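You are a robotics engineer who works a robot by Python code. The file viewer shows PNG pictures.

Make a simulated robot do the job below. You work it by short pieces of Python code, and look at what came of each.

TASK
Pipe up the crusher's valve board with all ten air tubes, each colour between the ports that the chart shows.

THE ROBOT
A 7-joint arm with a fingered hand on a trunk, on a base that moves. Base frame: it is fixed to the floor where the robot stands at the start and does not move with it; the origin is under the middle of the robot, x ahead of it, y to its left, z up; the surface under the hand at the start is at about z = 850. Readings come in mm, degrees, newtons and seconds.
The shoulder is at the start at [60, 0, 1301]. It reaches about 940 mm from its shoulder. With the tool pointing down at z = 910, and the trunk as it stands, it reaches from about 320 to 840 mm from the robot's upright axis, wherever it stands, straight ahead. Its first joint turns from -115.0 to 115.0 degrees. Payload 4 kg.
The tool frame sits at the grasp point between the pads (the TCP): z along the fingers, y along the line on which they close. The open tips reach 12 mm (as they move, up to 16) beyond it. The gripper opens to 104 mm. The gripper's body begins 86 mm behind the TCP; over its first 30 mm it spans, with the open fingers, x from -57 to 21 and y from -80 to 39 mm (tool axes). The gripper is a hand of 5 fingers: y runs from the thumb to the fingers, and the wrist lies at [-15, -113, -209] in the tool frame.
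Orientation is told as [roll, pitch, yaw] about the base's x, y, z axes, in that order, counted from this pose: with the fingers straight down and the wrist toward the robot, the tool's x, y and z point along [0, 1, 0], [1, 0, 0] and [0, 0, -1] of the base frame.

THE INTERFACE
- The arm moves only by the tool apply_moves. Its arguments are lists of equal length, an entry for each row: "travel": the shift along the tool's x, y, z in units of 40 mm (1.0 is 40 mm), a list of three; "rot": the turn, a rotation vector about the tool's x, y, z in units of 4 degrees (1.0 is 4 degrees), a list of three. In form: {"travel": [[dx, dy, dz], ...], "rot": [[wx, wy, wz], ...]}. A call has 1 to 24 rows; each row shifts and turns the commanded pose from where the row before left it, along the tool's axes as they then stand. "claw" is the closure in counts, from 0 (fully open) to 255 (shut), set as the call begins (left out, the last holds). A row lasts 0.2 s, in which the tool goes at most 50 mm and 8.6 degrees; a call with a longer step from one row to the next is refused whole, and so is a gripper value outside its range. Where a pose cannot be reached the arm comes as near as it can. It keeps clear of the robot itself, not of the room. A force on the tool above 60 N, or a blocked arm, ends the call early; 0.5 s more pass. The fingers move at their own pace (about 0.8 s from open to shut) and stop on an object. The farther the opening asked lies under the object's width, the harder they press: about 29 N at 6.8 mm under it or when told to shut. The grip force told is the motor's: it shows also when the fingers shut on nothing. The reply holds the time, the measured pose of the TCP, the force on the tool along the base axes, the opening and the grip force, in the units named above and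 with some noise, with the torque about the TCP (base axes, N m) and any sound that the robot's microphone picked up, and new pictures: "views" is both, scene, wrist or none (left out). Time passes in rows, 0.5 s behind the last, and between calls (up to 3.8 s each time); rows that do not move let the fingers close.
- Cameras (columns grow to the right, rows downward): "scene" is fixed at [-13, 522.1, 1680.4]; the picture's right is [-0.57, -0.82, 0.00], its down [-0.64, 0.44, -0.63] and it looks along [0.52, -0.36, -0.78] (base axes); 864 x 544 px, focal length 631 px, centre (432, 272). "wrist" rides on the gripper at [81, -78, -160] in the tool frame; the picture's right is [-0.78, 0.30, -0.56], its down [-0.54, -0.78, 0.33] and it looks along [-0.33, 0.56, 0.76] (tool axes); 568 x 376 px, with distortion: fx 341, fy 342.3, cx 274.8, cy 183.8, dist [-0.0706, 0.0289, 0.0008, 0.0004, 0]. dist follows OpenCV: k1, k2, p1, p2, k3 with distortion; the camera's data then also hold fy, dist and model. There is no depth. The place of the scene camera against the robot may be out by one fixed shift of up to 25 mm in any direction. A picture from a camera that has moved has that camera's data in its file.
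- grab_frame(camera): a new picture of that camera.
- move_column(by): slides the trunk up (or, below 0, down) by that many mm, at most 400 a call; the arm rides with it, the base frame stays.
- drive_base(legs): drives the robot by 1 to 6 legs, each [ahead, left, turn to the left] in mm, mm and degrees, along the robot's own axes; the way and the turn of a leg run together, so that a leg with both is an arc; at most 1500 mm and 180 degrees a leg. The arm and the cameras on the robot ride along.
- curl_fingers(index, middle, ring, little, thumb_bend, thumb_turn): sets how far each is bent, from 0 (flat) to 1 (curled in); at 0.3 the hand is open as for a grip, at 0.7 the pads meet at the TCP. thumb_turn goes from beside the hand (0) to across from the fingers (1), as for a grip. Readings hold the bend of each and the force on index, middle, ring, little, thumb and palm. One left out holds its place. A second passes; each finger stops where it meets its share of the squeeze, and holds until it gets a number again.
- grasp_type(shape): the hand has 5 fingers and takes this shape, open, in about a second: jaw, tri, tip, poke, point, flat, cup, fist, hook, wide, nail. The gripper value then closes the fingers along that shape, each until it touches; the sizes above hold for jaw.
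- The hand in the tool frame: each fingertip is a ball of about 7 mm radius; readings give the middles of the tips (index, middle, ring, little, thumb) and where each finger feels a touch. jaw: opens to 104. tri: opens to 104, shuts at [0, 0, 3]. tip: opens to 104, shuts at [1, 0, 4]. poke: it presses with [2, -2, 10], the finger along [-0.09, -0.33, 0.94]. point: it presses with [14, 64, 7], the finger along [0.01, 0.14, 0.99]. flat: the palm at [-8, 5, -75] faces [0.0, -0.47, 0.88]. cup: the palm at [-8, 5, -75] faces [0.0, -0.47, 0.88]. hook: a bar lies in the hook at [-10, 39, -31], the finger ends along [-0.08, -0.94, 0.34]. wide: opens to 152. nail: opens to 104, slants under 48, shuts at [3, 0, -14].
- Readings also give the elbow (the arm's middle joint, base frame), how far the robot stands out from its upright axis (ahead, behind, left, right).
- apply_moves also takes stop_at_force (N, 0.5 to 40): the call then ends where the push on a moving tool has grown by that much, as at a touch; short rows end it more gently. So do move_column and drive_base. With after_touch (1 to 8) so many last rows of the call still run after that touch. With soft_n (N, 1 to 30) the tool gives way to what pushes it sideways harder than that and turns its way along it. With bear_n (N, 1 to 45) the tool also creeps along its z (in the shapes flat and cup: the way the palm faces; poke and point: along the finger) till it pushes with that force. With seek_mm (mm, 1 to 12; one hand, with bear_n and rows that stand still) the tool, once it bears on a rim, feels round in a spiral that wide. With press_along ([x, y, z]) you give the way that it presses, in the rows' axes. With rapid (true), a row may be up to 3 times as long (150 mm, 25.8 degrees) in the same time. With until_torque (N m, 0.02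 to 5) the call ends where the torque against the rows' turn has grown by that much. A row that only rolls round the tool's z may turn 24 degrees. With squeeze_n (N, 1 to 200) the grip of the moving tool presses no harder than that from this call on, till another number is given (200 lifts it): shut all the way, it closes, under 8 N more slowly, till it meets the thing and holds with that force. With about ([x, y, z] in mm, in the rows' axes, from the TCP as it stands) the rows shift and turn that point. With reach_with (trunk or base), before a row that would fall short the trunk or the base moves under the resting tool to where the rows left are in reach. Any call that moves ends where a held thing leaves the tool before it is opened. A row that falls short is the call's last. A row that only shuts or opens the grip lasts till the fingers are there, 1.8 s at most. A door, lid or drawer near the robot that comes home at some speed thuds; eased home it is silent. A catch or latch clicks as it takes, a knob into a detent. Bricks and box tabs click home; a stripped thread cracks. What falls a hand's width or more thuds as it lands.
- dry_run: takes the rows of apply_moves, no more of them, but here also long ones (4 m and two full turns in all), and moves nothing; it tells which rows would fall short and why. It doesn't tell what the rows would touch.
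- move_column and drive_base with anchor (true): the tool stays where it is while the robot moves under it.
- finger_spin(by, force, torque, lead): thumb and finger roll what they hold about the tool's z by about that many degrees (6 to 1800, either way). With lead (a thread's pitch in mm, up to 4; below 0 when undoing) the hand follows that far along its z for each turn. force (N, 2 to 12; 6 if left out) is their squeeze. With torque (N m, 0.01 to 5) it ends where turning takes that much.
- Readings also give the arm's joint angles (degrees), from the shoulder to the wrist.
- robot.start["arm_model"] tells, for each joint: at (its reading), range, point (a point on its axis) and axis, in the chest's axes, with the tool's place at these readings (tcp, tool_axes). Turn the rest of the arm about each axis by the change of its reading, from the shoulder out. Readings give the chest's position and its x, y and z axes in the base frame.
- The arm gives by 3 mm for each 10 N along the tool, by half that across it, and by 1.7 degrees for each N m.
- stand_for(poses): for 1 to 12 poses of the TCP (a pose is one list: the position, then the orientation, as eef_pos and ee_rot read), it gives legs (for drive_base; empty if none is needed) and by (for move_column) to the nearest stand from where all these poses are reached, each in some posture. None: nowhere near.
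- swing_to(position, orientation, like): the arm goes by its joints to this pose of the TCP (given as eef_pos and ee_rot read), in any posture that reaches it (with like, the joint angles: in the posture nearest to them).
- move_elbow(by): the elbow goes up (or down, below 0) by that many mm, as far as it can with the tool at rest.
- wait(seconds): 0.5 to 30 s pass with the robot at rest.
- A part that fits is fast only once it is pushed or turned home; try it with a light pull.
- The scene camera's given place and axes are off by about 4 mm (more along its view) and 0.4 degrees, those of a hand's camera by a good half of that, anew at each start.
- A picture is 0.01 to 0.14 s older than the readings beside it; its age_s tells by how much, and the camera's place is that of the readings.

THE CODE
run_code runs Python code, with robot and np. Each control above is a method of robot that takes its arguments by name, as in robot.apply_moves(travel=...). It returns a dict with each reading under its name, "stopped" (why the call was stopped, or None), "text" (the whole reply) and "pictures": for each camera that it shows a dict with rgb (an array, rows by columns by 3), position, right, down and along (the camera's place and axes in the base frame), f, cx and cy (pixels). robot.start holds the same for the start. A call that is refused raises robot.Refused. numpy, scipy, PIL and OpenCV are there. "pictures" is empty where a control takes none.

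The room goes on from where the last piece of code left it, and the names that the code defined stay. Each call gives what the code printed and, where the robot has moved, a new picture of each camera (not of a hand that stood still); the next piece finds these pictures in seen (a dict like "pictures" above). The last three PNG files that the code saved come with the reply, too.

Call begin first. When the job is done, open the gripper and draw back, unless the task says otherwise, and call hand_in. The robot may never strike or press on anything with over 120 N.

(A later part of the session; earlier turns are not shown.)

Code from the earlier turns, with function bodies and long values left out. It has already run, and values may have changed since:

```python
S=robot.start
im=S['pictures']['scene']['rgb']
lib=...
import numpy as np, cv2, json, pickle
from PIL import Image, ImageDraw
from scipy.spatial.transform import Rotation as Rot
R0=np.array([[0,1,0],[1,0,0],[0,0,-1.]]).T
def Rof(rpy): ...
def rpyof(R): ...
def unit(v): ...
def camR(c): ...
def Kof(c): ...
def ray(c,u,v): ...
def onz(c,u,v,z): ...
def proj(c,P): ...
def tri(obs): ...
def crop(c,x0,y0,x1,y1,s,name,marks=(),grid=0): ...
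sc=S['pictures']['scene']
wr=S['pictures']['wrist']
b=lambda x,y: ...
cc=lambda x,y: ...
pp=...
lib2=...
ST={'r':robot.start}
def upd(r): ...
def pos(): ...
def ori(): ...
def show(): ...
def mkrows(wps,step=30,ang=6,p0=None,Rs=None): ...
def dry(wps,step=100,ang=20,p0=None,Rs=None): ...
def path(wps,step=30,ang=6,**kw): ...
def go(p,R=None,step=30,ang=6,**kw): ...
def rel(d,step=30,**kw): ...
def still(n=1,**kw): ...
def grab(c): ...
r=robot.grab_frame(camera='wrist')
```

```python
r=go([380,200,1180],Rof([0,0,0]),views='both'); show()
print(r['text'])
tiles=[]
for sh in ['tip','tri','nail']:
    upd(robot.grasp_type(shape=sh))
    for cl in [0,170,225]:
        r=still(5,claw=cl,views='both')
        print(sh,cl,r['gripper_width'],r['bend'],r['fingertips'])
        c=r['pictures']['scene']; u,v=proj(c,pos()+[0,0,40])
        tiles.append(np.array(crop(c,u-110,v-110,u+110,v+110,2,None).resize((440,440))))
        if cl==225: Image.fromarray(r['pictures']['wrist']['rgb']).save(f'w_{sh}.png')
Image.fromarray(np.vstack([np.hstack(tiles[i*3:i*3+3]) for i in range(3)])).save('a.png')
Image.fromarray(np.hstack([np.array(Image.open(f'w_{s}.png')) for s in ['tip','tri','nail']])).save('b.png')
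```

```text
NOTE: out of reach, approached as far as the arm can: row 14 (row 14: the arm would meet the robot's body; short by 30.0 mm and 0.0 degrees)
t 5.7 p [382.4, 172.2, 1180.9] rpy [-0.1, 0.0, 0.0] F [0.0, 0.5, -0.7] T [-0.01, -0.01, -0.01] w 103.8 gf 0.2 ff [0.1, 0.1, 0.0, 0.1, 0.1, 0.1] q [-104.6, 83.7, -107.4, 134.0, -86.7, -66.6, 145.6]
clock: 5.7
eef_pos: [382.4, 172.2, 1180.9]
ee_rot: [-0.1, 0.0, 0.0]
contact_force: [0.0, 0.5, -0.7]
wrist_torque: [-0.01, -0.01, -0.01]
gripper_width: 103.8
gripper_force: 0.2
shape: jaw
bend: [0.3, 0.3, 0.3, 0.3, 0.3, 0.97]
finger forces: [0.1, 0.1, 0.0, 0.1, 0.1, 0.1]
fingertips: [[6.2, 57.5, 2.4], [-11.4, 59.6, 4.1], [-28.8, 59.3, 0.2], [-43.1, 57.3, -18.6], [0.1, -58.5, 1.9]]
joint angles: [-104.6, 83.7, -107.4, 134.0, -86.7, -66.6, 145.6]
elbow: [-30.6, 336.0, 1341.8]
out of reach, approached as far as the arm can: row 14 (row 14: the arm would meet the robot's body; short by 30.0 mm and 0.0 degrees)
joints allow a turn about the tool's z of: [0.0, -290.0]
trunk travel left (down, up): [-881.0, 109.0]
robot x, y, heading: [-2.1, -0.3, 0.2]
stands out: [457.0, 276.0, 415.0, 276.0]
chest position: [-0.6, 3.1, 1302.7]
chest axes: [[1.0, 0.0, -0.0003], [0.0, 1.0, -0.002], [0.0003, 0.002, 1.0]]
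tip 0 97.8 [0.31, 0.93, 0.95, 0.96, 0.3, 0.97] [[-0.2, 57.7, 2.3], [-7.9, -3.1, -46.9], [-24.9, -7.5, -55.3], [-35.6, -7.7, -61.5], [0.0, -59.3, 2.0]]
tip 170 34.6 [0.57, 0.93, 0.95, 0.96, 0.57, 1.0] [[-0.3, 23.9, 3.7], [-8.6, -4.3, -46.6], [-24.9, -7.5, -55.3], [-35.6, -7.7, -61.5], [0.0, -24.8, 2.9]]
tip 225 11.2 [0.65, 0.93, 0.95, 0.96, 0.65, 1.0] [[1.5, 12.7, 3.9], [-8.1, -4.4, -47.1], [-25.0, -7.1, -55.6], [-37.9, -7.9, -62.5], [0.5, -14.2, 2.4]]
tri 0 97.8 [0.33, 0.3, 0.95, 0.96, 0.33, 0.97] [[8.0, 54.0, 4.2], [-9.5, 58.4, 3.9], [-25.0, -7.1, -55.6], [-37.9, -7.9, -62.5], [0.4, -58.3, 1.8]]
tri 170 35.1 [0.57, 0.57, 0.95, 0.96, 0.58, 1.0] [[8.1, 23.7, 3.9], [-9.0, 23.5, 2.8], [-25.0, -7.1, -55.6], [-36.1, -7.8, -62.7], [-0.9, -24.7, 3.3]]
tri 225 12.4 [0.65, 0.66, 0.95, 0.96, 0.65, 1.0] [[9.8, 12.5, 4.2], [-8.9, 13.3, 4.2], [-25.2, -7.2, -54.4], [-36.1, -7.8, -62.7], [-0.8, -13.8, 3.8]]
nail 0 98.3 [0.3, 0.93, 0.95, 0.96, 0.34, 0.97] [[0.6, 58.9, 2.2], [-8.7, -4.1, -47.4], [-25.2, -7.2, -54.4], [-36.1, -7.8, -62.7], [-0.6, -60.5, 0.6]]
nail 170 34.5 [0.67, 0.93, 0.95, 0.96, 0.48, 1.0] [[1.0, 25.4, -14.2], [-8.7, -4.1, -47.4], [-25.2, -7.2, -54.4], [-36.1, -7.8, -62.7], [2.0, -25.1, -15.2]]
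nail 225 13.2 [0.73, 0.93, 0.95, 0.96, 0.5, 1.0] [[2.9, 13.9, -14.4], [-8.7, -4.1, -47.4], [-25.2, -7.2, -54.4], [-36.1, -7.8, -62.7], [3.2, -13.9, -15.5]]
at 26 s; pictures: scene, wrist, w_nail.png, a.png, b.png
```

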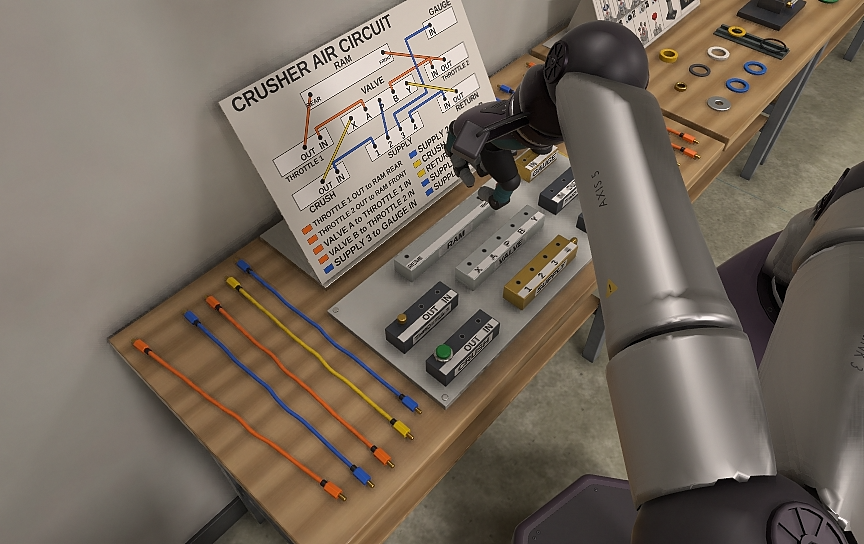

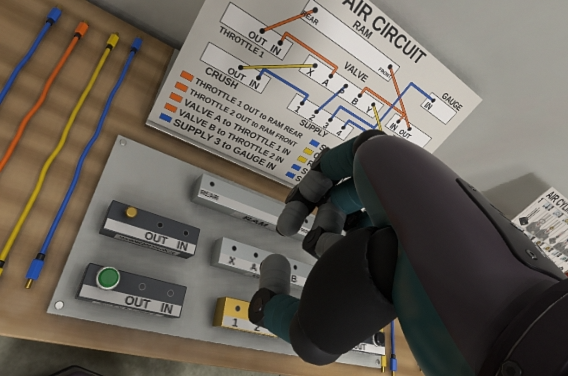

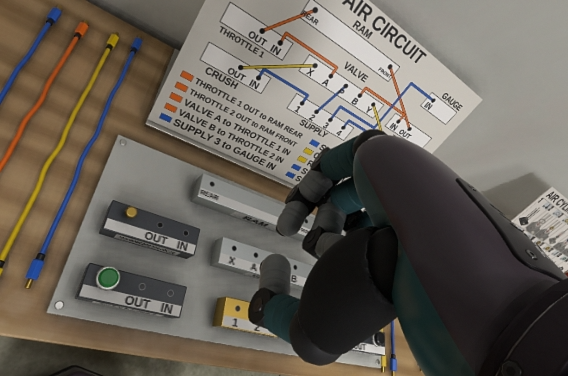

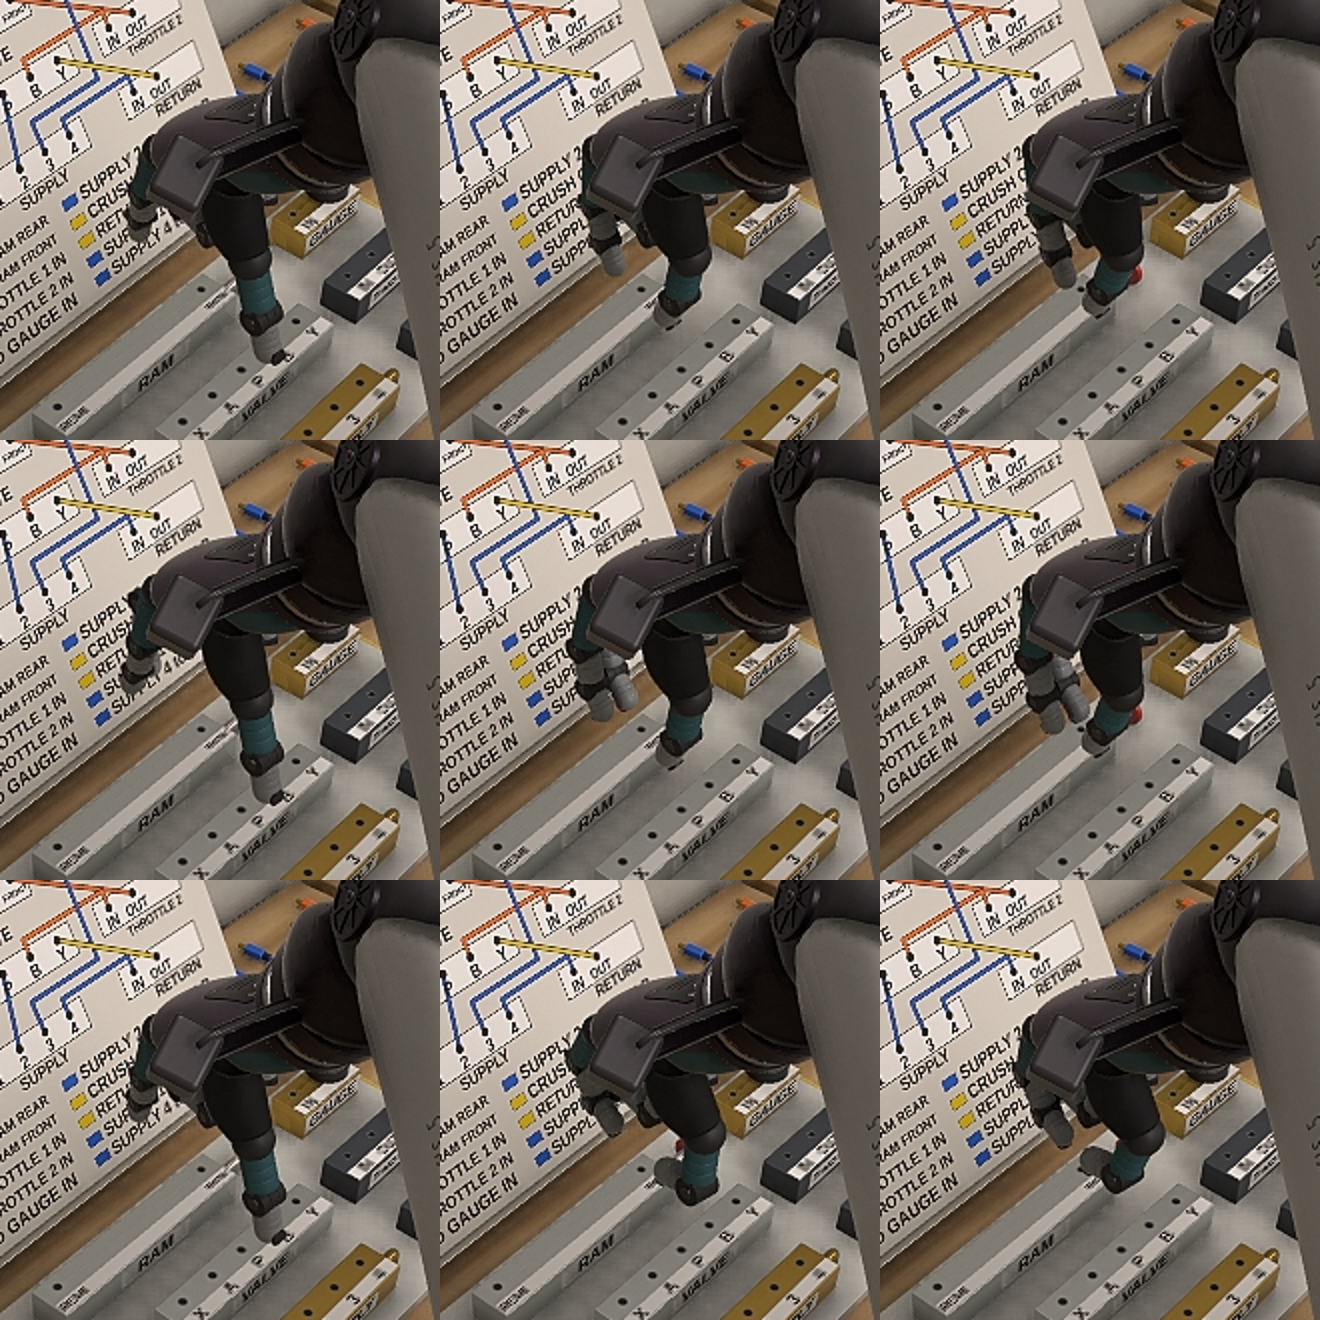

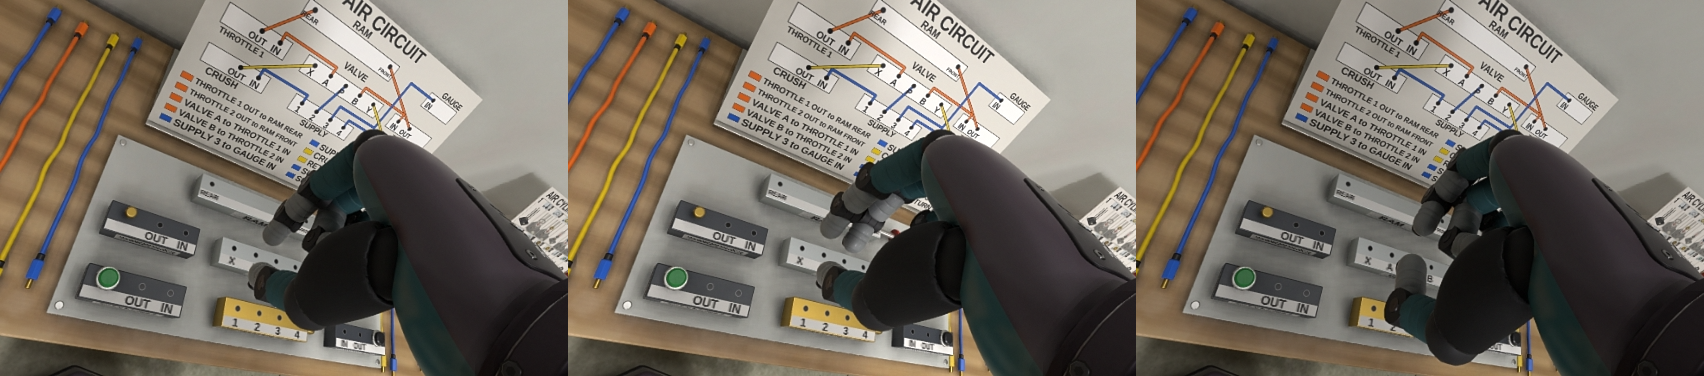

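```python
lib3 = r'''
AM=robot.start['arm_model']
q_at=np.array(AM['at']); QR=np.array(AM['range']); JP=np.array(AM['point']); JA=np.array([unit(a) for a in AM['axis']])
TCP0=np.array(AM['tcp']); TR0=np.array(AM['tool_axes']).T
def fk(q,chest=None,full=False):
    if chest is None: chest=np.array(ST['r']['chest position'])
    R=np.eye(3); t=np.array(chest,float).copy(); pts=[];axs=[]
    for i in range(7):
        pts.append(R@JP[i]+t); axs.append(R@JA[i])
        Ri=Rot.from_rotvec(JA[i]*np.radians(q[i]-q_at[i])).as_matrix()
        t=t+R@(JP[i]-Ri@JP[i]); R=R@Ri
    p=R@TCP0+t; Rt=R@TR0
    return (p,Rt,np.array(pts),np.array(axs)) if full else (p,Rt)
def ik(p,R,q0,chest=None,it=80,qpref=None):
    q=np.array(q0,float); mid=QR.mean(1) if qpref is None else np.array(qpref); half=(QR[:,1]-QR[:,0])/2
    for k in range(it):
        pp,RR,pts,axs=fk(q,chest,True)
        e=np.r_[(p-pp)/300,Rot.from_matrix(R@RR.T).as_rotvec()]
        J=np.vstack([np.cross(axs,pp-pts).T/300,axs.T])
        Ji=J.T@np.linalg.inv(J@J.T+1e-3*np.eye(6))
        g=-((q-mid)/half)**3*(0.3 if k<it-15 else 0)
        dq=Ji@e+(np.eye(7)-Ji@J)@g
        dq*=min(1,0.3/np.abs(dq).max()) if np.abs(dq).max()>0 else 1
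        q=np.clip(q+np.degrees(dq),QR[:,0],QR[:,1])
    pp,RR=fk(q,chest)
    err=np.linalg.norm(p-pp)+np.degrees(Rot.from_matrix(R@RR.T).magnitude())
    return q,err
K3=np.array([0,0,1.])
def hdir(deg): return np.array([np.cos(np.radians(deg)),np.sin(np.radians(deg)),0])
def Rins(hdeg,th=45):
    h=hdir(hdeg);c,s=np.cos(np.radians(th)),np.sin(np.radians(th))
    z=-K3*c+h*s; x=K3*s+h*c
    return np.array([x,np.cross(z,x),z]).T
def Rpick(adeg,th=45):
    a=hdir(adeg);c,s=np.cos(np.radians(th)),np.sin(np.radians(th))
    z=a*c-K3*s; x=-a*s-K3*c
    return np.array([x,np.cross(z,x),z]).T
'''
open('lib3.py','w').write(lib3); exec(lib3)
print(fk(ST['r']['joint angles'])[0],pos())
p,R,pts,axs=fk(np.zeros(7),[0,0,0],True); print(pts,axs,p,R,sep='\n')
ch=[0,0,1301]
qh=[0,40,0,90,0,0,0]
for h in [-60,-30,13,45,75,103]:
    q,e=ik(np.array([514,18,900.]),Rins(h),qh,ch); print('ins',h,q,round(e,1),fk(q,ch,True)[2][3])
for P in ([310,380,857.],[480,-420,857.]):
  for a in [193,240,283,330,13,60,103,150]:
    best=[]
    for q0 in ([0,40,0,90,0,0,0],[0,40,0,90,90,-40,-90],[0,40,0,90,-90,-40,90],[0,40,0,90,0,40,120],[0,40,0,90,0,40,-120]):
        q,e=ik(np.array(P),Rpick(a),q0,ch); m=np.abs((q-QR.mean(1))/((QR[:,1]-QR[:,0])/2)).max(); best.append((e+m,q))
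    best.sort(key=lambda t:t[0]); print('pick',P,a,best[0][1],round(best[0][0],2))
```

```text
[ 379.41  173.55 1180.42] [ 382.4  172.  1181. ]
[[ 58.9    0.   -99.8 ]
 [ 58.8   -0.     0.2 ]
 [ 58.72   0.   105.12]
 [ 58.48  -0.04 350.16]
 [ 58.33  -0.05 462.23]
 [ 58.11  -0.06 700.15]
 [ 58.15  -0.01 770.13]]
[[ 0.  0. -1.]
 [-0.  1.  0.]
 [-0.  0.  1.]
 [-0.  1.  0.]
 [-0. -0.  1.]
 [-0.  1.  0.]
 [-0. -0.  1.]]
[ 93.32  15.04 935.58]
[[-0.  -0.8  0.6]
 [ 1.  -0.  -0. ]
 [ 0.   0.6  0.8]]
ins -60 [ -7.15  87.55  27.97  67.34 112.51 -90.98  46.93] 0.0 [ 405.7    43.53 1316.48]
ins -30 [-15.96  78.8   14.08  89.27  99.35 -70.9   47.38] 0.0 [ 388.81   94.37 1369.45]
ins 13 [-25.76  76.77  -6.33 111.82  50.46 -55.56  71.67] 0.0 [ 365.55  148.04 1381.55]
ins 45 [ 28.67  82.07  21.12 115.67  -6.82 -66.73  30.96] 0.0 [ 362.88 -166.27 1349.76]
ins 75 [ 44.65  81.37  24.45 106.94 -49.53 -38.27  33.43] 0.0 [ 304.89 -243.16 1353.94]
ins 103 [ 64.47  97.95  51.29  91.02  -6.77  18.89 -48.92] 0.0 [ 208.26 -312.72 1252.92]
pick [310, 380, 857.0] 193 [-56.66 107.48  -9.3   13.85   5.2  114.29 115.62] 0.99
pick [310, 380, 857.0] 240 [-75.5   98.15 -20.73  37.42  -9.64  91.37  87.59] 0.79
pick [310, 380, 857.0] 283 [-77.59  85.14  -0.34  69.17 -58.79  66.12  94.06] 0.69
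pick [310, 380, 857.0] 330 [-63.92  81.19  14.44  98.23  54.52 -66.31 -69.76] 0.58
pick [310, 380, 857.0] 13 [-44.15  82.13  12.63 110.58  -4.5  -65.99 -75.28] 0.57
pick [310, 380, 857.0] 60 [-27.77  80.02   8.36 100.06 -76.17 -47.62 -61.25] 0.46
pick [310, 380, 857.0] 103 [ -47.25   85.53  -17.88   74.72 -107.11  -78.13  -43.41] 0.68
pick [310, 380, 857.0] 150 [-47.26  95.91  -8.98  40.35  31.13  97.58 136.45] 0.85
pick [480, -420, 857.0] 193 [ 12.13 103.97 -49.32  37.41  -3.29  59.09  54.81] 0.53
pick [480, -420, 857.0] 240 [ 12.61  87.22 -26.53  78.33  62.52 -25.54 -58.78] 0.38
pick [480, -420, 857.0] 283 [ 40.86  81.27  -8.72  87.19 -20.43 -46.76 -44.23] 0.41
pick [480, -420, 857.0] 330 [ 47.92  88.69 -21.87  66.16 -77.13 -68.33 -24.29] 0.59
pick [480, -420, 857.0] 13 [ 60.95 115.4   -1.62   2.    47.73  99.71 172.  ] 36.5
pick [480, -420, 857.0] 60 [  34.05  116.56   68.78    2.    -53.68  115.   -172.  ] 250.08
pick [480, -420, 857.0] 103 [  35.24  122.55   19.95    2.    -39.93  115.   -172.  ] 269.76
pick [480, -420, 857.0] 150 [  34.24  107.52   25.75    5.89  -66.28  106.38 -172.  ] 191.27
at 26 s; pictures: none, as the robot has not moved
```

```python
upd(robot.grasp_type(shape='tip')); still(2,claw=150)
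def swing(p,R,like=None):
    kw={} if like is None else {'like':[float(x) for x in like]}
    return upd(robot.swing_to(position=[float(x) for x in p],orientation=[float(x) for x in rpyof(R)],**kw))
upd(robot.move_column(by=100)); show()
p=np.array([450,0,1120.]);R=Rins(13)
q,e=ik(p,R,[-25,70,0,110,50,-55,70]);print(q,e)
swing(p,R,q); show()
r=still(2,views='both'); print(r['chest position'])
```

```text
t 30.4 p [381.8, 172.2, 1278.6] rpy [-0.1, 0.0, 0.0] F [0.6, 0.1, 0.4] T [0.0, 0.03, 0.03] w 42.9 gf 0.1 ff [0.1, 0.1, 0.1, 0.1, 0.1, 0.0] q [-104.5, 83.6, -107.8, 134.0, -87.0, -66.8, 145.5]
[-28.44  55.71  -8.79 135.55  47.76 -56.5   74.7 ] 1.0855196880843006e-13
t 34.0 p [449.9, -1.1, 1119.5] rpy [44.8, 0.0, -76.9] F [-0.2, -0.3, -0.5] T [0.0, 0.02, 0.02] w 42.8 gf 0.1 ff [0.0, 0.0, 0.1, 0.0, 0.1, 0.1] q [-29.1, 55.4, -9.0, 135.8, 48.1, -56.1, 74.7]
[1.4, 1.2, 1399.3]
at 35 s; pictures: scene, wrist
```

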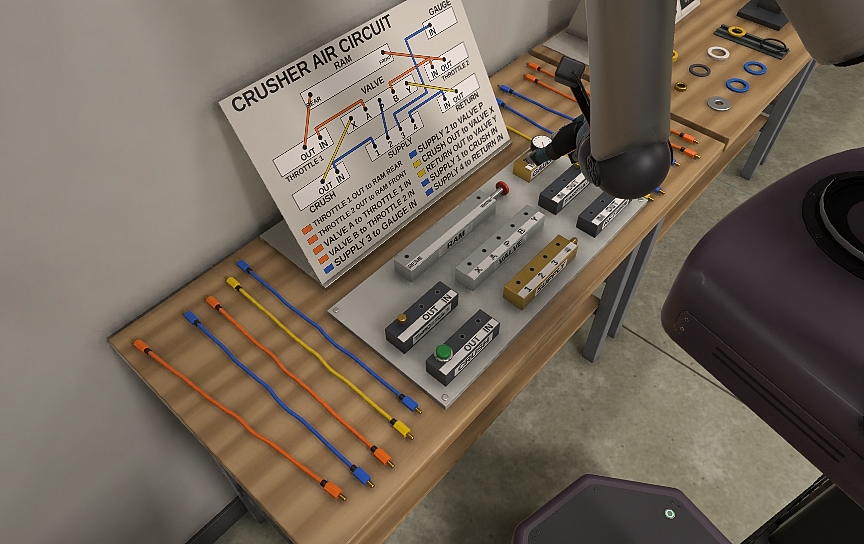

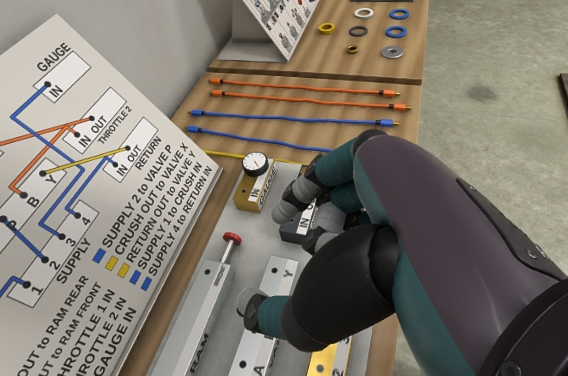

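```python
P0={k:onz(sc,*b(*v),885) for k,v in pp.items()}
CAL=[]
def snap():
    r=still(2,views='both')
    d={'w':r['pictures']['wrist'],'s':r['pictures']['scene'],'p':np.array(r['eef_pos']),'R':Rof(r['ee_rot']),'tips':np.array(r['fingertips']),'q':r['joint angles']}
    return d
CAL.append(snap())
poses=[([400,170,1020],Rins(13)),([430,40,1000],Rins(13)),([450,-110,1000],Rins(13)),([450,-170,1000],Rins(50)),([420,-20,1000],Rins(60)),([400,130,1000],Rins(50)),([420,150,1000],Rins(-20,35)),([440,0,1000],Rins(-20,35))]
for p,R in poses:
    d=dry([(p,R)]); 
    if 'every row is in reach' not in d['text']: print(p,d['text']); continue
    go(p,R); CAL.append(snap()); show()
ims=[np.array(crop(c['w'],0,0,568,376,1,None,marks=[proj(c['w'],P) for P in P0.values()])) for c in CAL]
while len(ims)<9: ims.append(ims[0]*0)
Image.fromarray(np.vstack([np.hstack(ims[i*3:i*3+3]) for i in range(3)])).save('a.png')
```

```text
t 37.8 p [398.1, 171.1, 1019.5] rpy [45.0, 0.0, -77.1] F [0.4, -0.6, 0.0] T [0.02, -0.02, 0.01] w 42.8 gf 0.1 ff [0.0, 0.0, 0.0, 0.0, 0.1, 0.1] q [-47.2, 73.4, 9.1, 114.6, 80.5, -65.3, 66.6]
t 40.0 p [431.3, 37.4, 999.5] rpy [45.0, 0.0, -77.1] F [-0.2, 0.5, -0.7] T [-0.01, 0.02, 0.0] w 42.8 gf 0.1 ff [0.1, 0.0, 0.1, 0.0, 0.0, 0.1] q [-36.8, 80.3, -4.6, 120.9, 56.0, -61.3, 83.6]
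t 42.5 p [451.7, -107.5, 1001.4] rpy [45.0, 0.1, -77.1] F [0.4, -0.5, 0.0] T [0.02, 0.01, -0.01] w 42.8 gf 0.1 ff [0.0, 0.1, 0.0, 0.1, 0.0, 0.0] q [-19.7, 84.9, -20.3, 122.5, 27.3, -64.1, 96.6]
t 45.4 p [449.3, -170.2, 998.6] rpy [45.0, 0.0, -39.8] F [0.4, -1.1, 0.6] T [0.01, 0.0, 0.01] w 42.8 gf 0.0 ff [0.0, 0.0, 0.0, 0.0, 0.0, 0.0] q [-5.4, 100.8, -46.7, 111.1, -15.6, -93.1, 103.1]
t 48.2 p [419.8, -20.6, 1000.8] rpy [44.8, -0.3, -30.0] F [-0.5, 0.5, 0.9] T [0.04, 0.01, -0.06] w 42.8 gf 0.0 ff [0.1, 0.0, 0.0, 0.0, 0.1, 0.1] q [-22.7, 96.5, -34.1, 123.5, -8.4, -95.5, 93.3]
t 50.5 p [400.2, 129.6, 1000.4] rpy [45.1, 0.0, -40.1] F [-0.2, -0.1, 0.6] T [0.02, 0.0, 0.01] w 42.8 gf 0.0 ff [0.0, 0.2, 0.1, 0.0, 0.0, 0.0] q [-37.9, 84.5, -5.8, 126.7, 24.3, -80.5, 80.7]
t 53.9 p [421.2, 151.4, 1000.5] rpy [35.1, 0.2, -109.9] F [-0.2, 0.6, 0.6] T [0.0, 0.01, 0.01] w 42.8 gf 0.0 ff [0.0, 0.0, 0.0, 0.0, 0.0, 0.0] q [-28.9, 76.0, 22.0, 95.7, 106.6, -72.0, 46.6]
t 56.1 p [437.1, -0.4, 997.2] rpy [34.9, -0.3, -109.7] F [-0.6, 0.6, 0.4] T [0.02, -0.02, 0.03] w 42.8 gf 0.1 ff [0.0, 0.0, 0.1, 0.0, 0.0, 0.1] q [-17.3, 72.3, 10.0, 109.4, 91.8, -58.6, 51.5]
at 56 s; pictures: scene, wrist, a.png
```

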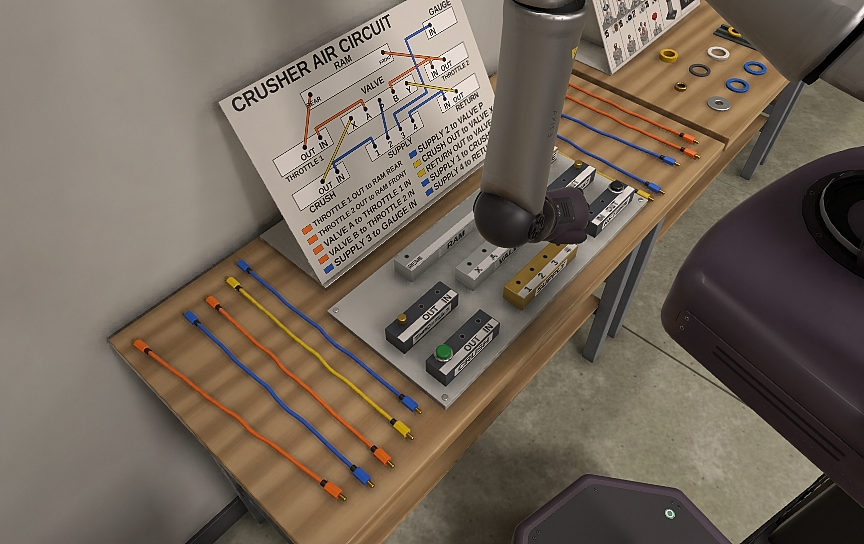

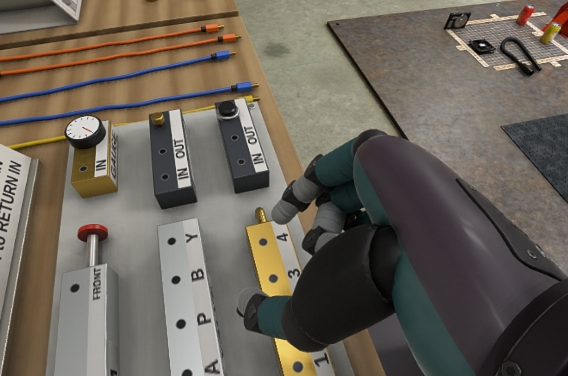

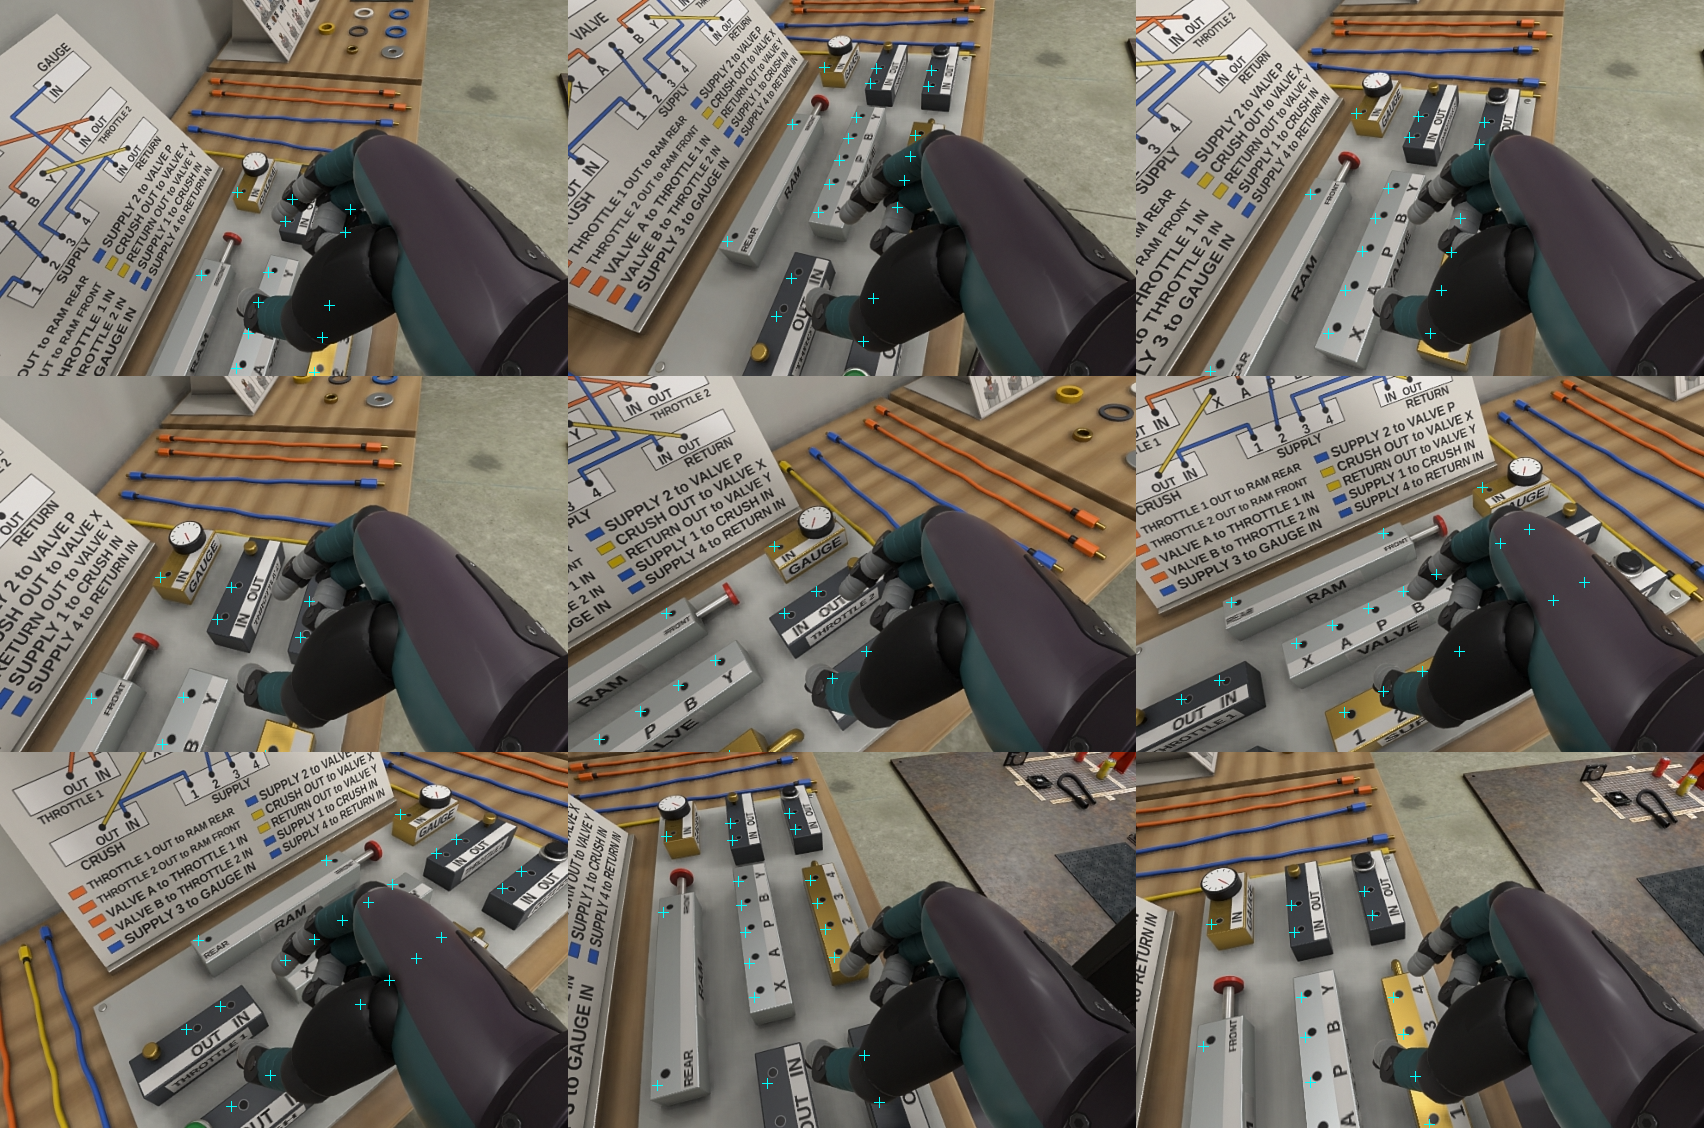

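```python
poses=[([440,-120,980],Rins(-10,35)),([480,-170,1000],Rof([0,0,-30])),([480,-150,980],Rof([0,0,10])),([440,-10,980],Rof([0,0,10])),([410,120,980],Rof([0,0,10])),([400,130,980],Rof([0,0,-30])),([370,200,980],Rins(0,30))]
for p,R in poses:
    d=dry([(p,R)]); 
    if 'every row is in reach' not in d['text']: print(p,d['text']); continue
    go(p,R); CAL.append(snap()); show()
st=np.array([c['w']['rgb'] for c in CAL]).astype(float)
sd=st.std(0).mean(2)
hm=(cv2.GaussianBlur(sd,(0,0),2)<22).astype(np.uint8)
n,lab,stt,_=cv2.connectedComponentsWithStats(hm); hm=(lab==lab[300,450]).astype(np.uint8)
hm=cv2.dilate(cv2.morphologyEx(hm,cv2.MORPH_CLOSE,np.ones((15,15))),np.ones((13,13)))
ims=[np.array(crop(c['w'],0,0,568,376,1,None,marks=[proj(c['w'],P) for P in P0.values()])) for c in CAL[9:]]
ims.append((st.mean(0)*(1-0.5*hm[...,None])).astype(np.uint8))
while len(ims)<9: ims.append(ims[0]*0)
Image.fromarray(np.vstack([np.hstack(ims[i*3:i*3+3]) for i in range(3)])).save('a.png')
```

```text
t 58.1 p [442.0, -120.8, 980.7] rpy [34.9, 0.1, -100.5] F [0.3, -0.3, 0.3] T [0.01, -0.02, -0.01] w 42.8 gf 0.1 ff [0.0, 0.1, 0.1, 0.1, 0.0, 0.0] q [-7.7, 75.9, -4.1, 115.6, 59.1, -50.5, 65.4]
t 62.3 p [479.1, -168.0, 1000.2] rpy [0.2, -0.1, -30.0] F [0.0, 1.3, -1.1] T [0.01, 0.02, -0.02] w 42.8 gf 0.0 ff [0.0, 0.0, 0.0, 0.0, 0.0, 0.0] q [-0.1, 67.4, -23.2, 113.0, -9.8, -33.8, 37.2]
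t 64.8 p [480.6, -151.3, 980.0] rpy [-0.2, 0.1, 10.3] F [0.0, 0.2, 0.0] T [-0.02, -0.03, 0.0] w 42.8 gf 0.2 ff [0.1, 0.1, 0.1, 0.1, 0.0, 0.0] q [9.5, 71.5, -23.2, 106.4, -48.3, -47.8, 28.7]
t 67.0 p [439.9, -8.5, 979.6] rpy [0.2, -0.2, 10.2] F [-1.6, -0.5, -0.4] T [0.01, 0.0, -0.01] w 42.8 gf 0.1 ff [0.1, 0.0, 0.1, 0.0, 0.0, 0.1] q [-8.9, 69.5, -16.5, 121.3, -21.7, -51.0, 18.1]
t 69.9 p [410.4, 117.7, 981.8] rpy [-0.2, 0.1, 9.6] F [0.1, 0.2, 0.7] T [-0.02, 0.02, -0.04] w 42.8 gf 0.1 ff [0.0, 0.1, 0.0, 0.0, 0.1, 0.0] q [-29.0, 67.9, -8.5, 124.0, 4.7, -47.1, 14.4]
t 72.3 p [400.4, 131.7, 980.6] rpy [0.2, 0.2, -30.1] F [0.3, -0.9, -0.7] T [0.03, 0.03, 0.0] w 42.8 gf 0.0 ff [0.1, 0.1, 0.0, 0.1, 0.1, 0.0] q [-43.5, 66.9, -6.7, 118.4, 59.9, -33.4, 13.1]
t 75.6 p [369.2, 197.9, 978.4] rpy [29.8, -0.1, -89.9] F [0.1, -0.7, -0.4] T [0.0, 0.01, 0.02] w 42.8 gf 0.0 ff [0.0, 0.1, 0.0, 0.0, 0.1, 0.0] q [-50.8, 73.7, 8.2, 102.0, 110.6, -55.1, 41.7]
at 76 s; pictures: scene, wrist, a.png
```

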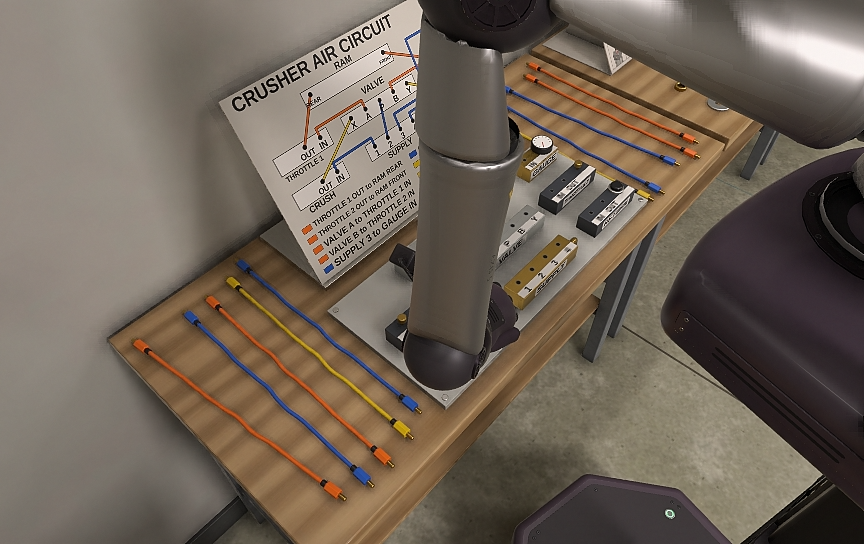

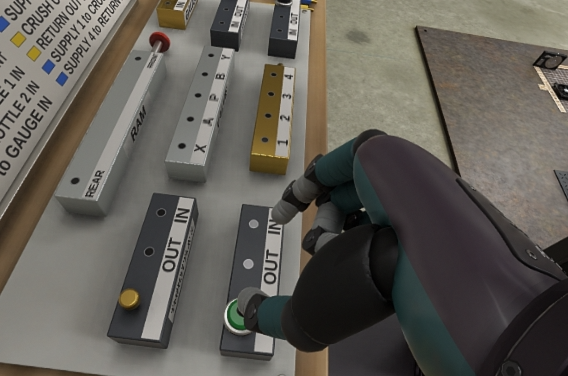

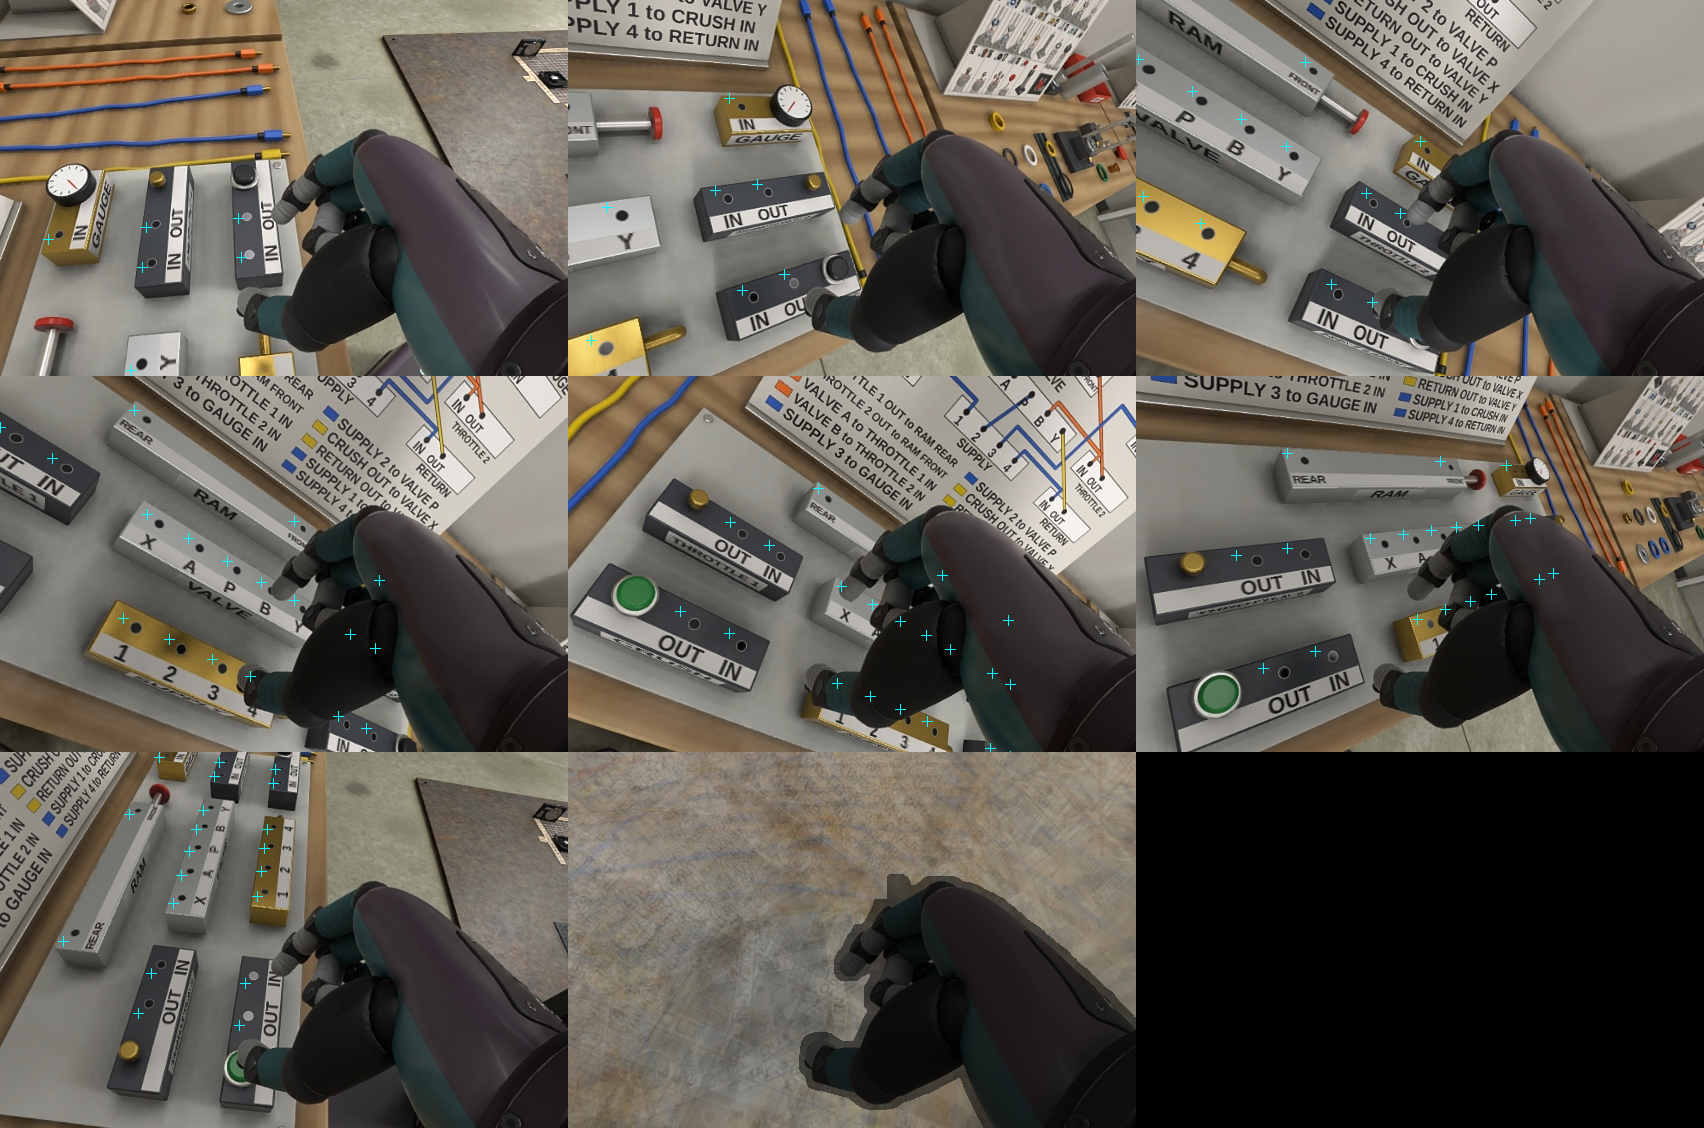

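```python
lib4 = r'''
from scipy.optimize import least_squares
def rect(c,C,half=14,s=4,ex=(1,0,0),ey=(0,1,0),hy=None):
    hy=half if hy is None else hy
    g=np.arange(-half*s,half*s+1)/s; g2=np.arange(-hy*s,hy*s+1)/s
    X,Y=np.meshgrid(g,g2)
    P=np.array(C)+X.reshape(-1,1)*np.array(ex)+Y.reshape(-1,1)*np.array(ey)
    Q=(P-c['position'])@camR(c).T
    x=Q[:,0]/Q[:,2];y=Q[:,1]/Q[:,2]
    if c.get('dist') is not None:
        k1,k2,p1,p2,k3=c['dist'];r2=x*x+y*y;k=1+k1*r2+k2*r2*r2
        x,y=x*k+2*p1*x*y+p2*(r2+2*x*x),y*k+p1*(r2+2*y*y)+2*p2*x*y
    u=(c['f']*x+c['cx']).reshape(X.shape).astype(np.float32);v=(c.get('fy',c['f'])*y+c['cy']).reshape(X.shape).astype(np.float32)
    return cv2.remap(c['rgb'],u,v,cv2.INTER_CUBIC)
def findhole(c,C,search=9,rad=(2.6,3.0,3.4,3.9)):
    s=4;half=search+6
    im=rect(c,C,half,s); g=np.log(im.astype(np.float32).mean(2)+20); g=cv2.GaussianBlur(g,(0,0),1.2)
    gx=cv2.Sobel(g,cv2.CV_32F,1,0);gy=cv2.Sobel(g,cv2.CV_32F,0,1)
    yy,xx=np.mgrid[-22:23,-22:23];rr=np.hypot(xx,yy)+1e-6
    best=None
    for r in rad:
        w=np.exp(-((rr-r*s)/1.5)**2);w/=w.sum()
        m=np.hypot(gx,gy)+1e-6; k=np.minimum(m,0.25)/m
        sc_=np.abs(cv2.filter2D(gx*k,-1,(w*xx/rr).astype(np.float32))+cv2.filter2D(gy*k,-1,(w*yy/rr).astype(np.float32)))
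        sc_=cv2.GaussianBlur(sc_,(0,0),1.0)
        sub=sc_[24:-24,24:-24];i,j=np.unravel_index(sub.argmax(),sub.shape);i+=24;j+=24
        if best is None or sc_[i,j]>best[0]:
            dx=.5*(sc_[i,j-1]-sc_[i,j+1])/(sc_[i,j-1]-2*sc_[i,j]+sc_[i,j+1]-1e-9);dy=.5*(sc_[i-1,j]-sc_[i+1,j])/(sc_[i-1,j]-2*sc_[i,j]+sc_[i+1,j]-1e-9)
            best=(sc_[i,j],np.array(C)+[(j+np.clip(dx,-1,1))/s-half,(i+np.clip(dy,-1,1))/s-half,0],r)
    return best
def fixcam(c,x):
    d=dict(c);Rc=camR(c); d['position']=np.array(c['position'])+Rc.T@x[:3]
    Rn=Rot.from_rotvec(np.radians(x[3:6])).as_matrix()@Rc
    d['right'],d['down'],d['along']=Rn
    return d
'''
open('lib4.py','w').write(lib4); exec(lib4)
names=list(P0)
def detect(P,xw,search):
    obs=[]
    for i,c in enumerate(CAL):
        w=fixcam(c['w'],xw)
        for j,k in enumerate(names):
            C=P[j]
            if (C-w['position'])@w['along']<50 or unit(C-w['position'])@w['along']<0.7: continue
            u,v=proj(w,C)
            if not(10<u<558 and 10<v<366) or hm[int(v),int(u)]: continue
            if np.linalg.norm(C-w['position'])>450: continue
            s_,Q,r_=findhole(w,C,search)
            if s_>0.12: obs.append((i,j,*proj(w,Q),s_,r_))
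    return np.array(obs)
def BA(obs,P,xw):
    n=len(CAL)
    def res(x):
        P=x[:60].reshape(20,3);xw=x[60:66];dv=x[66:].reshape(n,6);out=[]
        for i in range(n):
            o=obs[obs[:,0]==i]
            if len(o)==0: continue
            w=fixcam(fixcam(CAL[i]['w'],xw),dv[i])
            out.append(((np.atleast_2d(proj(w,P[o[:,1].astype(int)]))-o[:,2:4])/0.3).ravel())
        out.append((dv/[.3,.3,.3,.06,.06,.06]).ravel()); out.append(xw/[3,3,3,.3,.3,.3]); out.append((P[:,2]-P[:,2].mean())/1.0)
        return np.concatenate(out)
    x0=np.r_[P.ravel(),xw,np.zeros(6*n)]
    s=least_squares(res,x0,loss='soft_l1',max_nfev=30)
    r=res(s.x)[:2*len(obs)]*.3
    print('obs',len(obs),'med',np.median(np.abs(r)),'n>1',(np.abs(r)>1).sum())
    return s.x[:60].reshape(20,3),s.x[60:66],s.x[66:].reshape(n,6)
P=np.array([P0[k] for k in names])+[-5,-3,-3];xw=np.zeros(6)
for search in (8,3):
    obs=detect(P,xw,search);P,xw,dv=BA(obs,P,xw)
print(xw,dv.std(0),np.median(obs[:,5]))
for j,k in enumerate(names): print(k,P[j],(obs[:,1]==j).sum())
```

```text
obs 111 med 0.09618154732181951 n>1 3
obs 93 med 0.05048963159677555 n>1 0
[-1.24 -2.97 -3.14 -0.15  0.11  0.17] [0.22 0.24 0.14 0.08 0.04 0.02] 3.4
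RAM_R [564.42 158.92 892.98] 6
RAM_F [604.82 -20.18 893.2 ] 8
X [492.91  85.35 893.12] 5
A [501.25  48.37 893.19] 7
P [509.69  11.43 893.06] 7
B [518.14 -25.64 892.88] 7
Y [526.52 -62.74 892.87] 8
S1 [417.98  45.87 893.04] 3
S2 [425.87  10.81 892.96] 2
S3 [433.84 -24.16 892.96] 3
S4 [441.73 -59.54 892.53] 4
T1O [467.77 196.4  893.05] 4
T1I [475.89 160.31 893.07] 5
CO [387.89 178.2  893.04] 2
CI [396.15 142.14 892.95] 1
G [ 634.72 -151.69  892.9 ] 5
T2I [ 543.58 -137.69  892.74] 5
T2O [ 551.79 -173.8   892.67] 5
RI [ 463.69 -155.6   893.04] 3
RO [ 471.93 -191.54  892.99] 3
at 76 s; pictures: none, as the robot has not moved
```

```python
PORT={k:np.array([P[j][0],P[j][1],893.]) for j,k in enumerate(names)}
XW=xw.copy()
avg=np.mean([grab('scene')['rgb'] for i in range(1)],0)
def fitscene(extra=()):
    o=[]
    for k in names:
        s_,Q,r_=findhole(sc,onz(sc,*b(*pp[k]),893),2); o.append((PORT[k],proj(sc,Q)))
    o+=list(extra)
    X=np.array([a for a,_ in o]);U=np.array([u for _,u in o])
    f=lambda x:np.r_[((proj(fixcam(sc,x),X)-U)/.25).ravel(),x/[12,12,12,.4,.4,.4]]
    s=least_squares(f,np.zeros(6),loss='soft_l1'); print(s.x,(f(s.x)[:-6]*.25).reshape(-1,2).T); return s.x
XS=fitscene()
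a_=lambda x,y:(200+(x+.5)/4-.5,(y+.5)/4-.5)
dots={'RR':(441,378),'RF':(731,208),'G':(920,100),'T1O':(419,590),'CO':(490,725),'S2':(751,551),'RO':(1024,364),'T2O':(977,237)}
scc=fixcam(sc,XS)
W_=lambda i:fixcam(CAL[i]['w'],XW)
for k,i,uv in [('G',0,(47,83)),('T2O',0,(92,118)),('RO',0,(128,148)),('CO',6,(103,75)),('T1O',6,(70,24))]:
    print(k,tri([(scc,*a_(*dots[k])),(W_(i),*uv)]))
tl=[]
for k,i,uv in [('G',0,(47,83)),('T2O',0,(92,118)),('RO',0,(128,148)),('CO',6,(103,75)),('T1O',6,(70,24))]:
    tl.append(np.array(crop(W_(i),uv[0]-15,uv[1]-15,uv[0]+15,uv[1]+15,6,None,marks=[uv])))
Image.fromarray(np.hstack(tl)).save('a.png')
```

```text
[10.23 -1.57 14.21 -0.29  0.03 -0.33] [[-0.11  0.01  0.03  0.02 -0.07 -0.05  0.05 -0.07 -0.04 -0.03  0.09 -0.05  0.05  0.09  0.08  0.12  0.25 -0.09 -0.25 -0.03]
 [-0.06  0.02  0.03  0.05  0.03  0.03  0.01  0.04  0.02  0.08 -0.02 -0.13  0.02 -0.06  0.08 -0.   -0.09 -0.06 -0.05  0.04]]
G (array([ 838.44,  -81.13, 1092.28]), [array([ 0.1, -0.4]), array([0.1, 0.5])])
T2O (array([ 810.7 ,  -92.26, 1034.52]), [array([-0. ,  0.1]), array([-0. , -0.2])])
RO (array([781.97, -99.12, 980.75]), [array([0. , 0.3]), array([-0.2, -0.3])])
CO (array([707.43, 221.47, 982.83]), [array([-0. ,  0.2]), array([ 0. , -0.3])])
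T1O (array([ 735.49,  228.93, 1036.2 ]), [array([-0. ,  0.1]), array([ 0.1, -0.2])])
at 76 s; pictures: a.png
```

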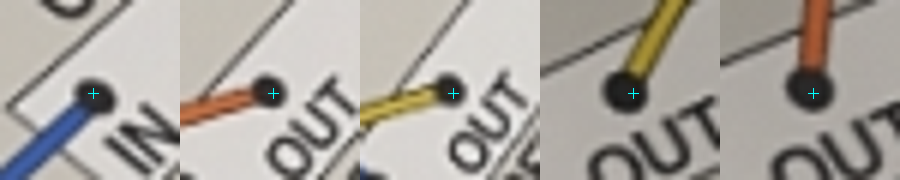

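```python
def snap(n=2):
    r=still(n,views='both')
    d={'w':fixcam(r['pictures']['wrist'],XW),'s':fixcam(r['pictures']['scene'],XS),'p':np.array(r['eef_pos']),'R':Rof(r['ee_rot']),'tips':np.array(r['fingertips']),'q':r['joint angles'],'touch':{k:v for k,v in r.items() if 'touch' in k}}
    return d
def safe(wps,step=30,ang=6,**kw):
    T,W=mkrows(wps,step,ang)
    if len(T)>24: T,W=mkrows(wps,60,12)
    if len(T)>24: T,W=mkrows(wps,120,25)
    d=robot.dry_run(travel=T,rot=W)
    if 'every row is in reach' not in d['text']:
        print('NOT GOING:',d['text']); raise RuntimeError('reach')
    return path(wps,step,ang,**kw)
safe([([330,330,980],Rof([0,0,0])),([310,345,900],Rof([0,0,0]))])
V1=snap(); show()
crop(V1['w'],60,100,360,376,4,'a.png',grid=20)
```

```text
t 80.5 p [309.3, 346.3, 899.2] rpy [-0.2, -0.3, 0.0] F [0.3, -0.8, 0.0] T [0.0, 0.03, 0.01] w 42.8 gf 0.0 ff [0.0, 0.0, 0.0, 0.0, 0.0, 0.0] q [-63.4, 80.7, 4.5, 97.7, 68.3, -40.8, -5.4]
at 81 s; pictures: scene, wrist, a.png
```

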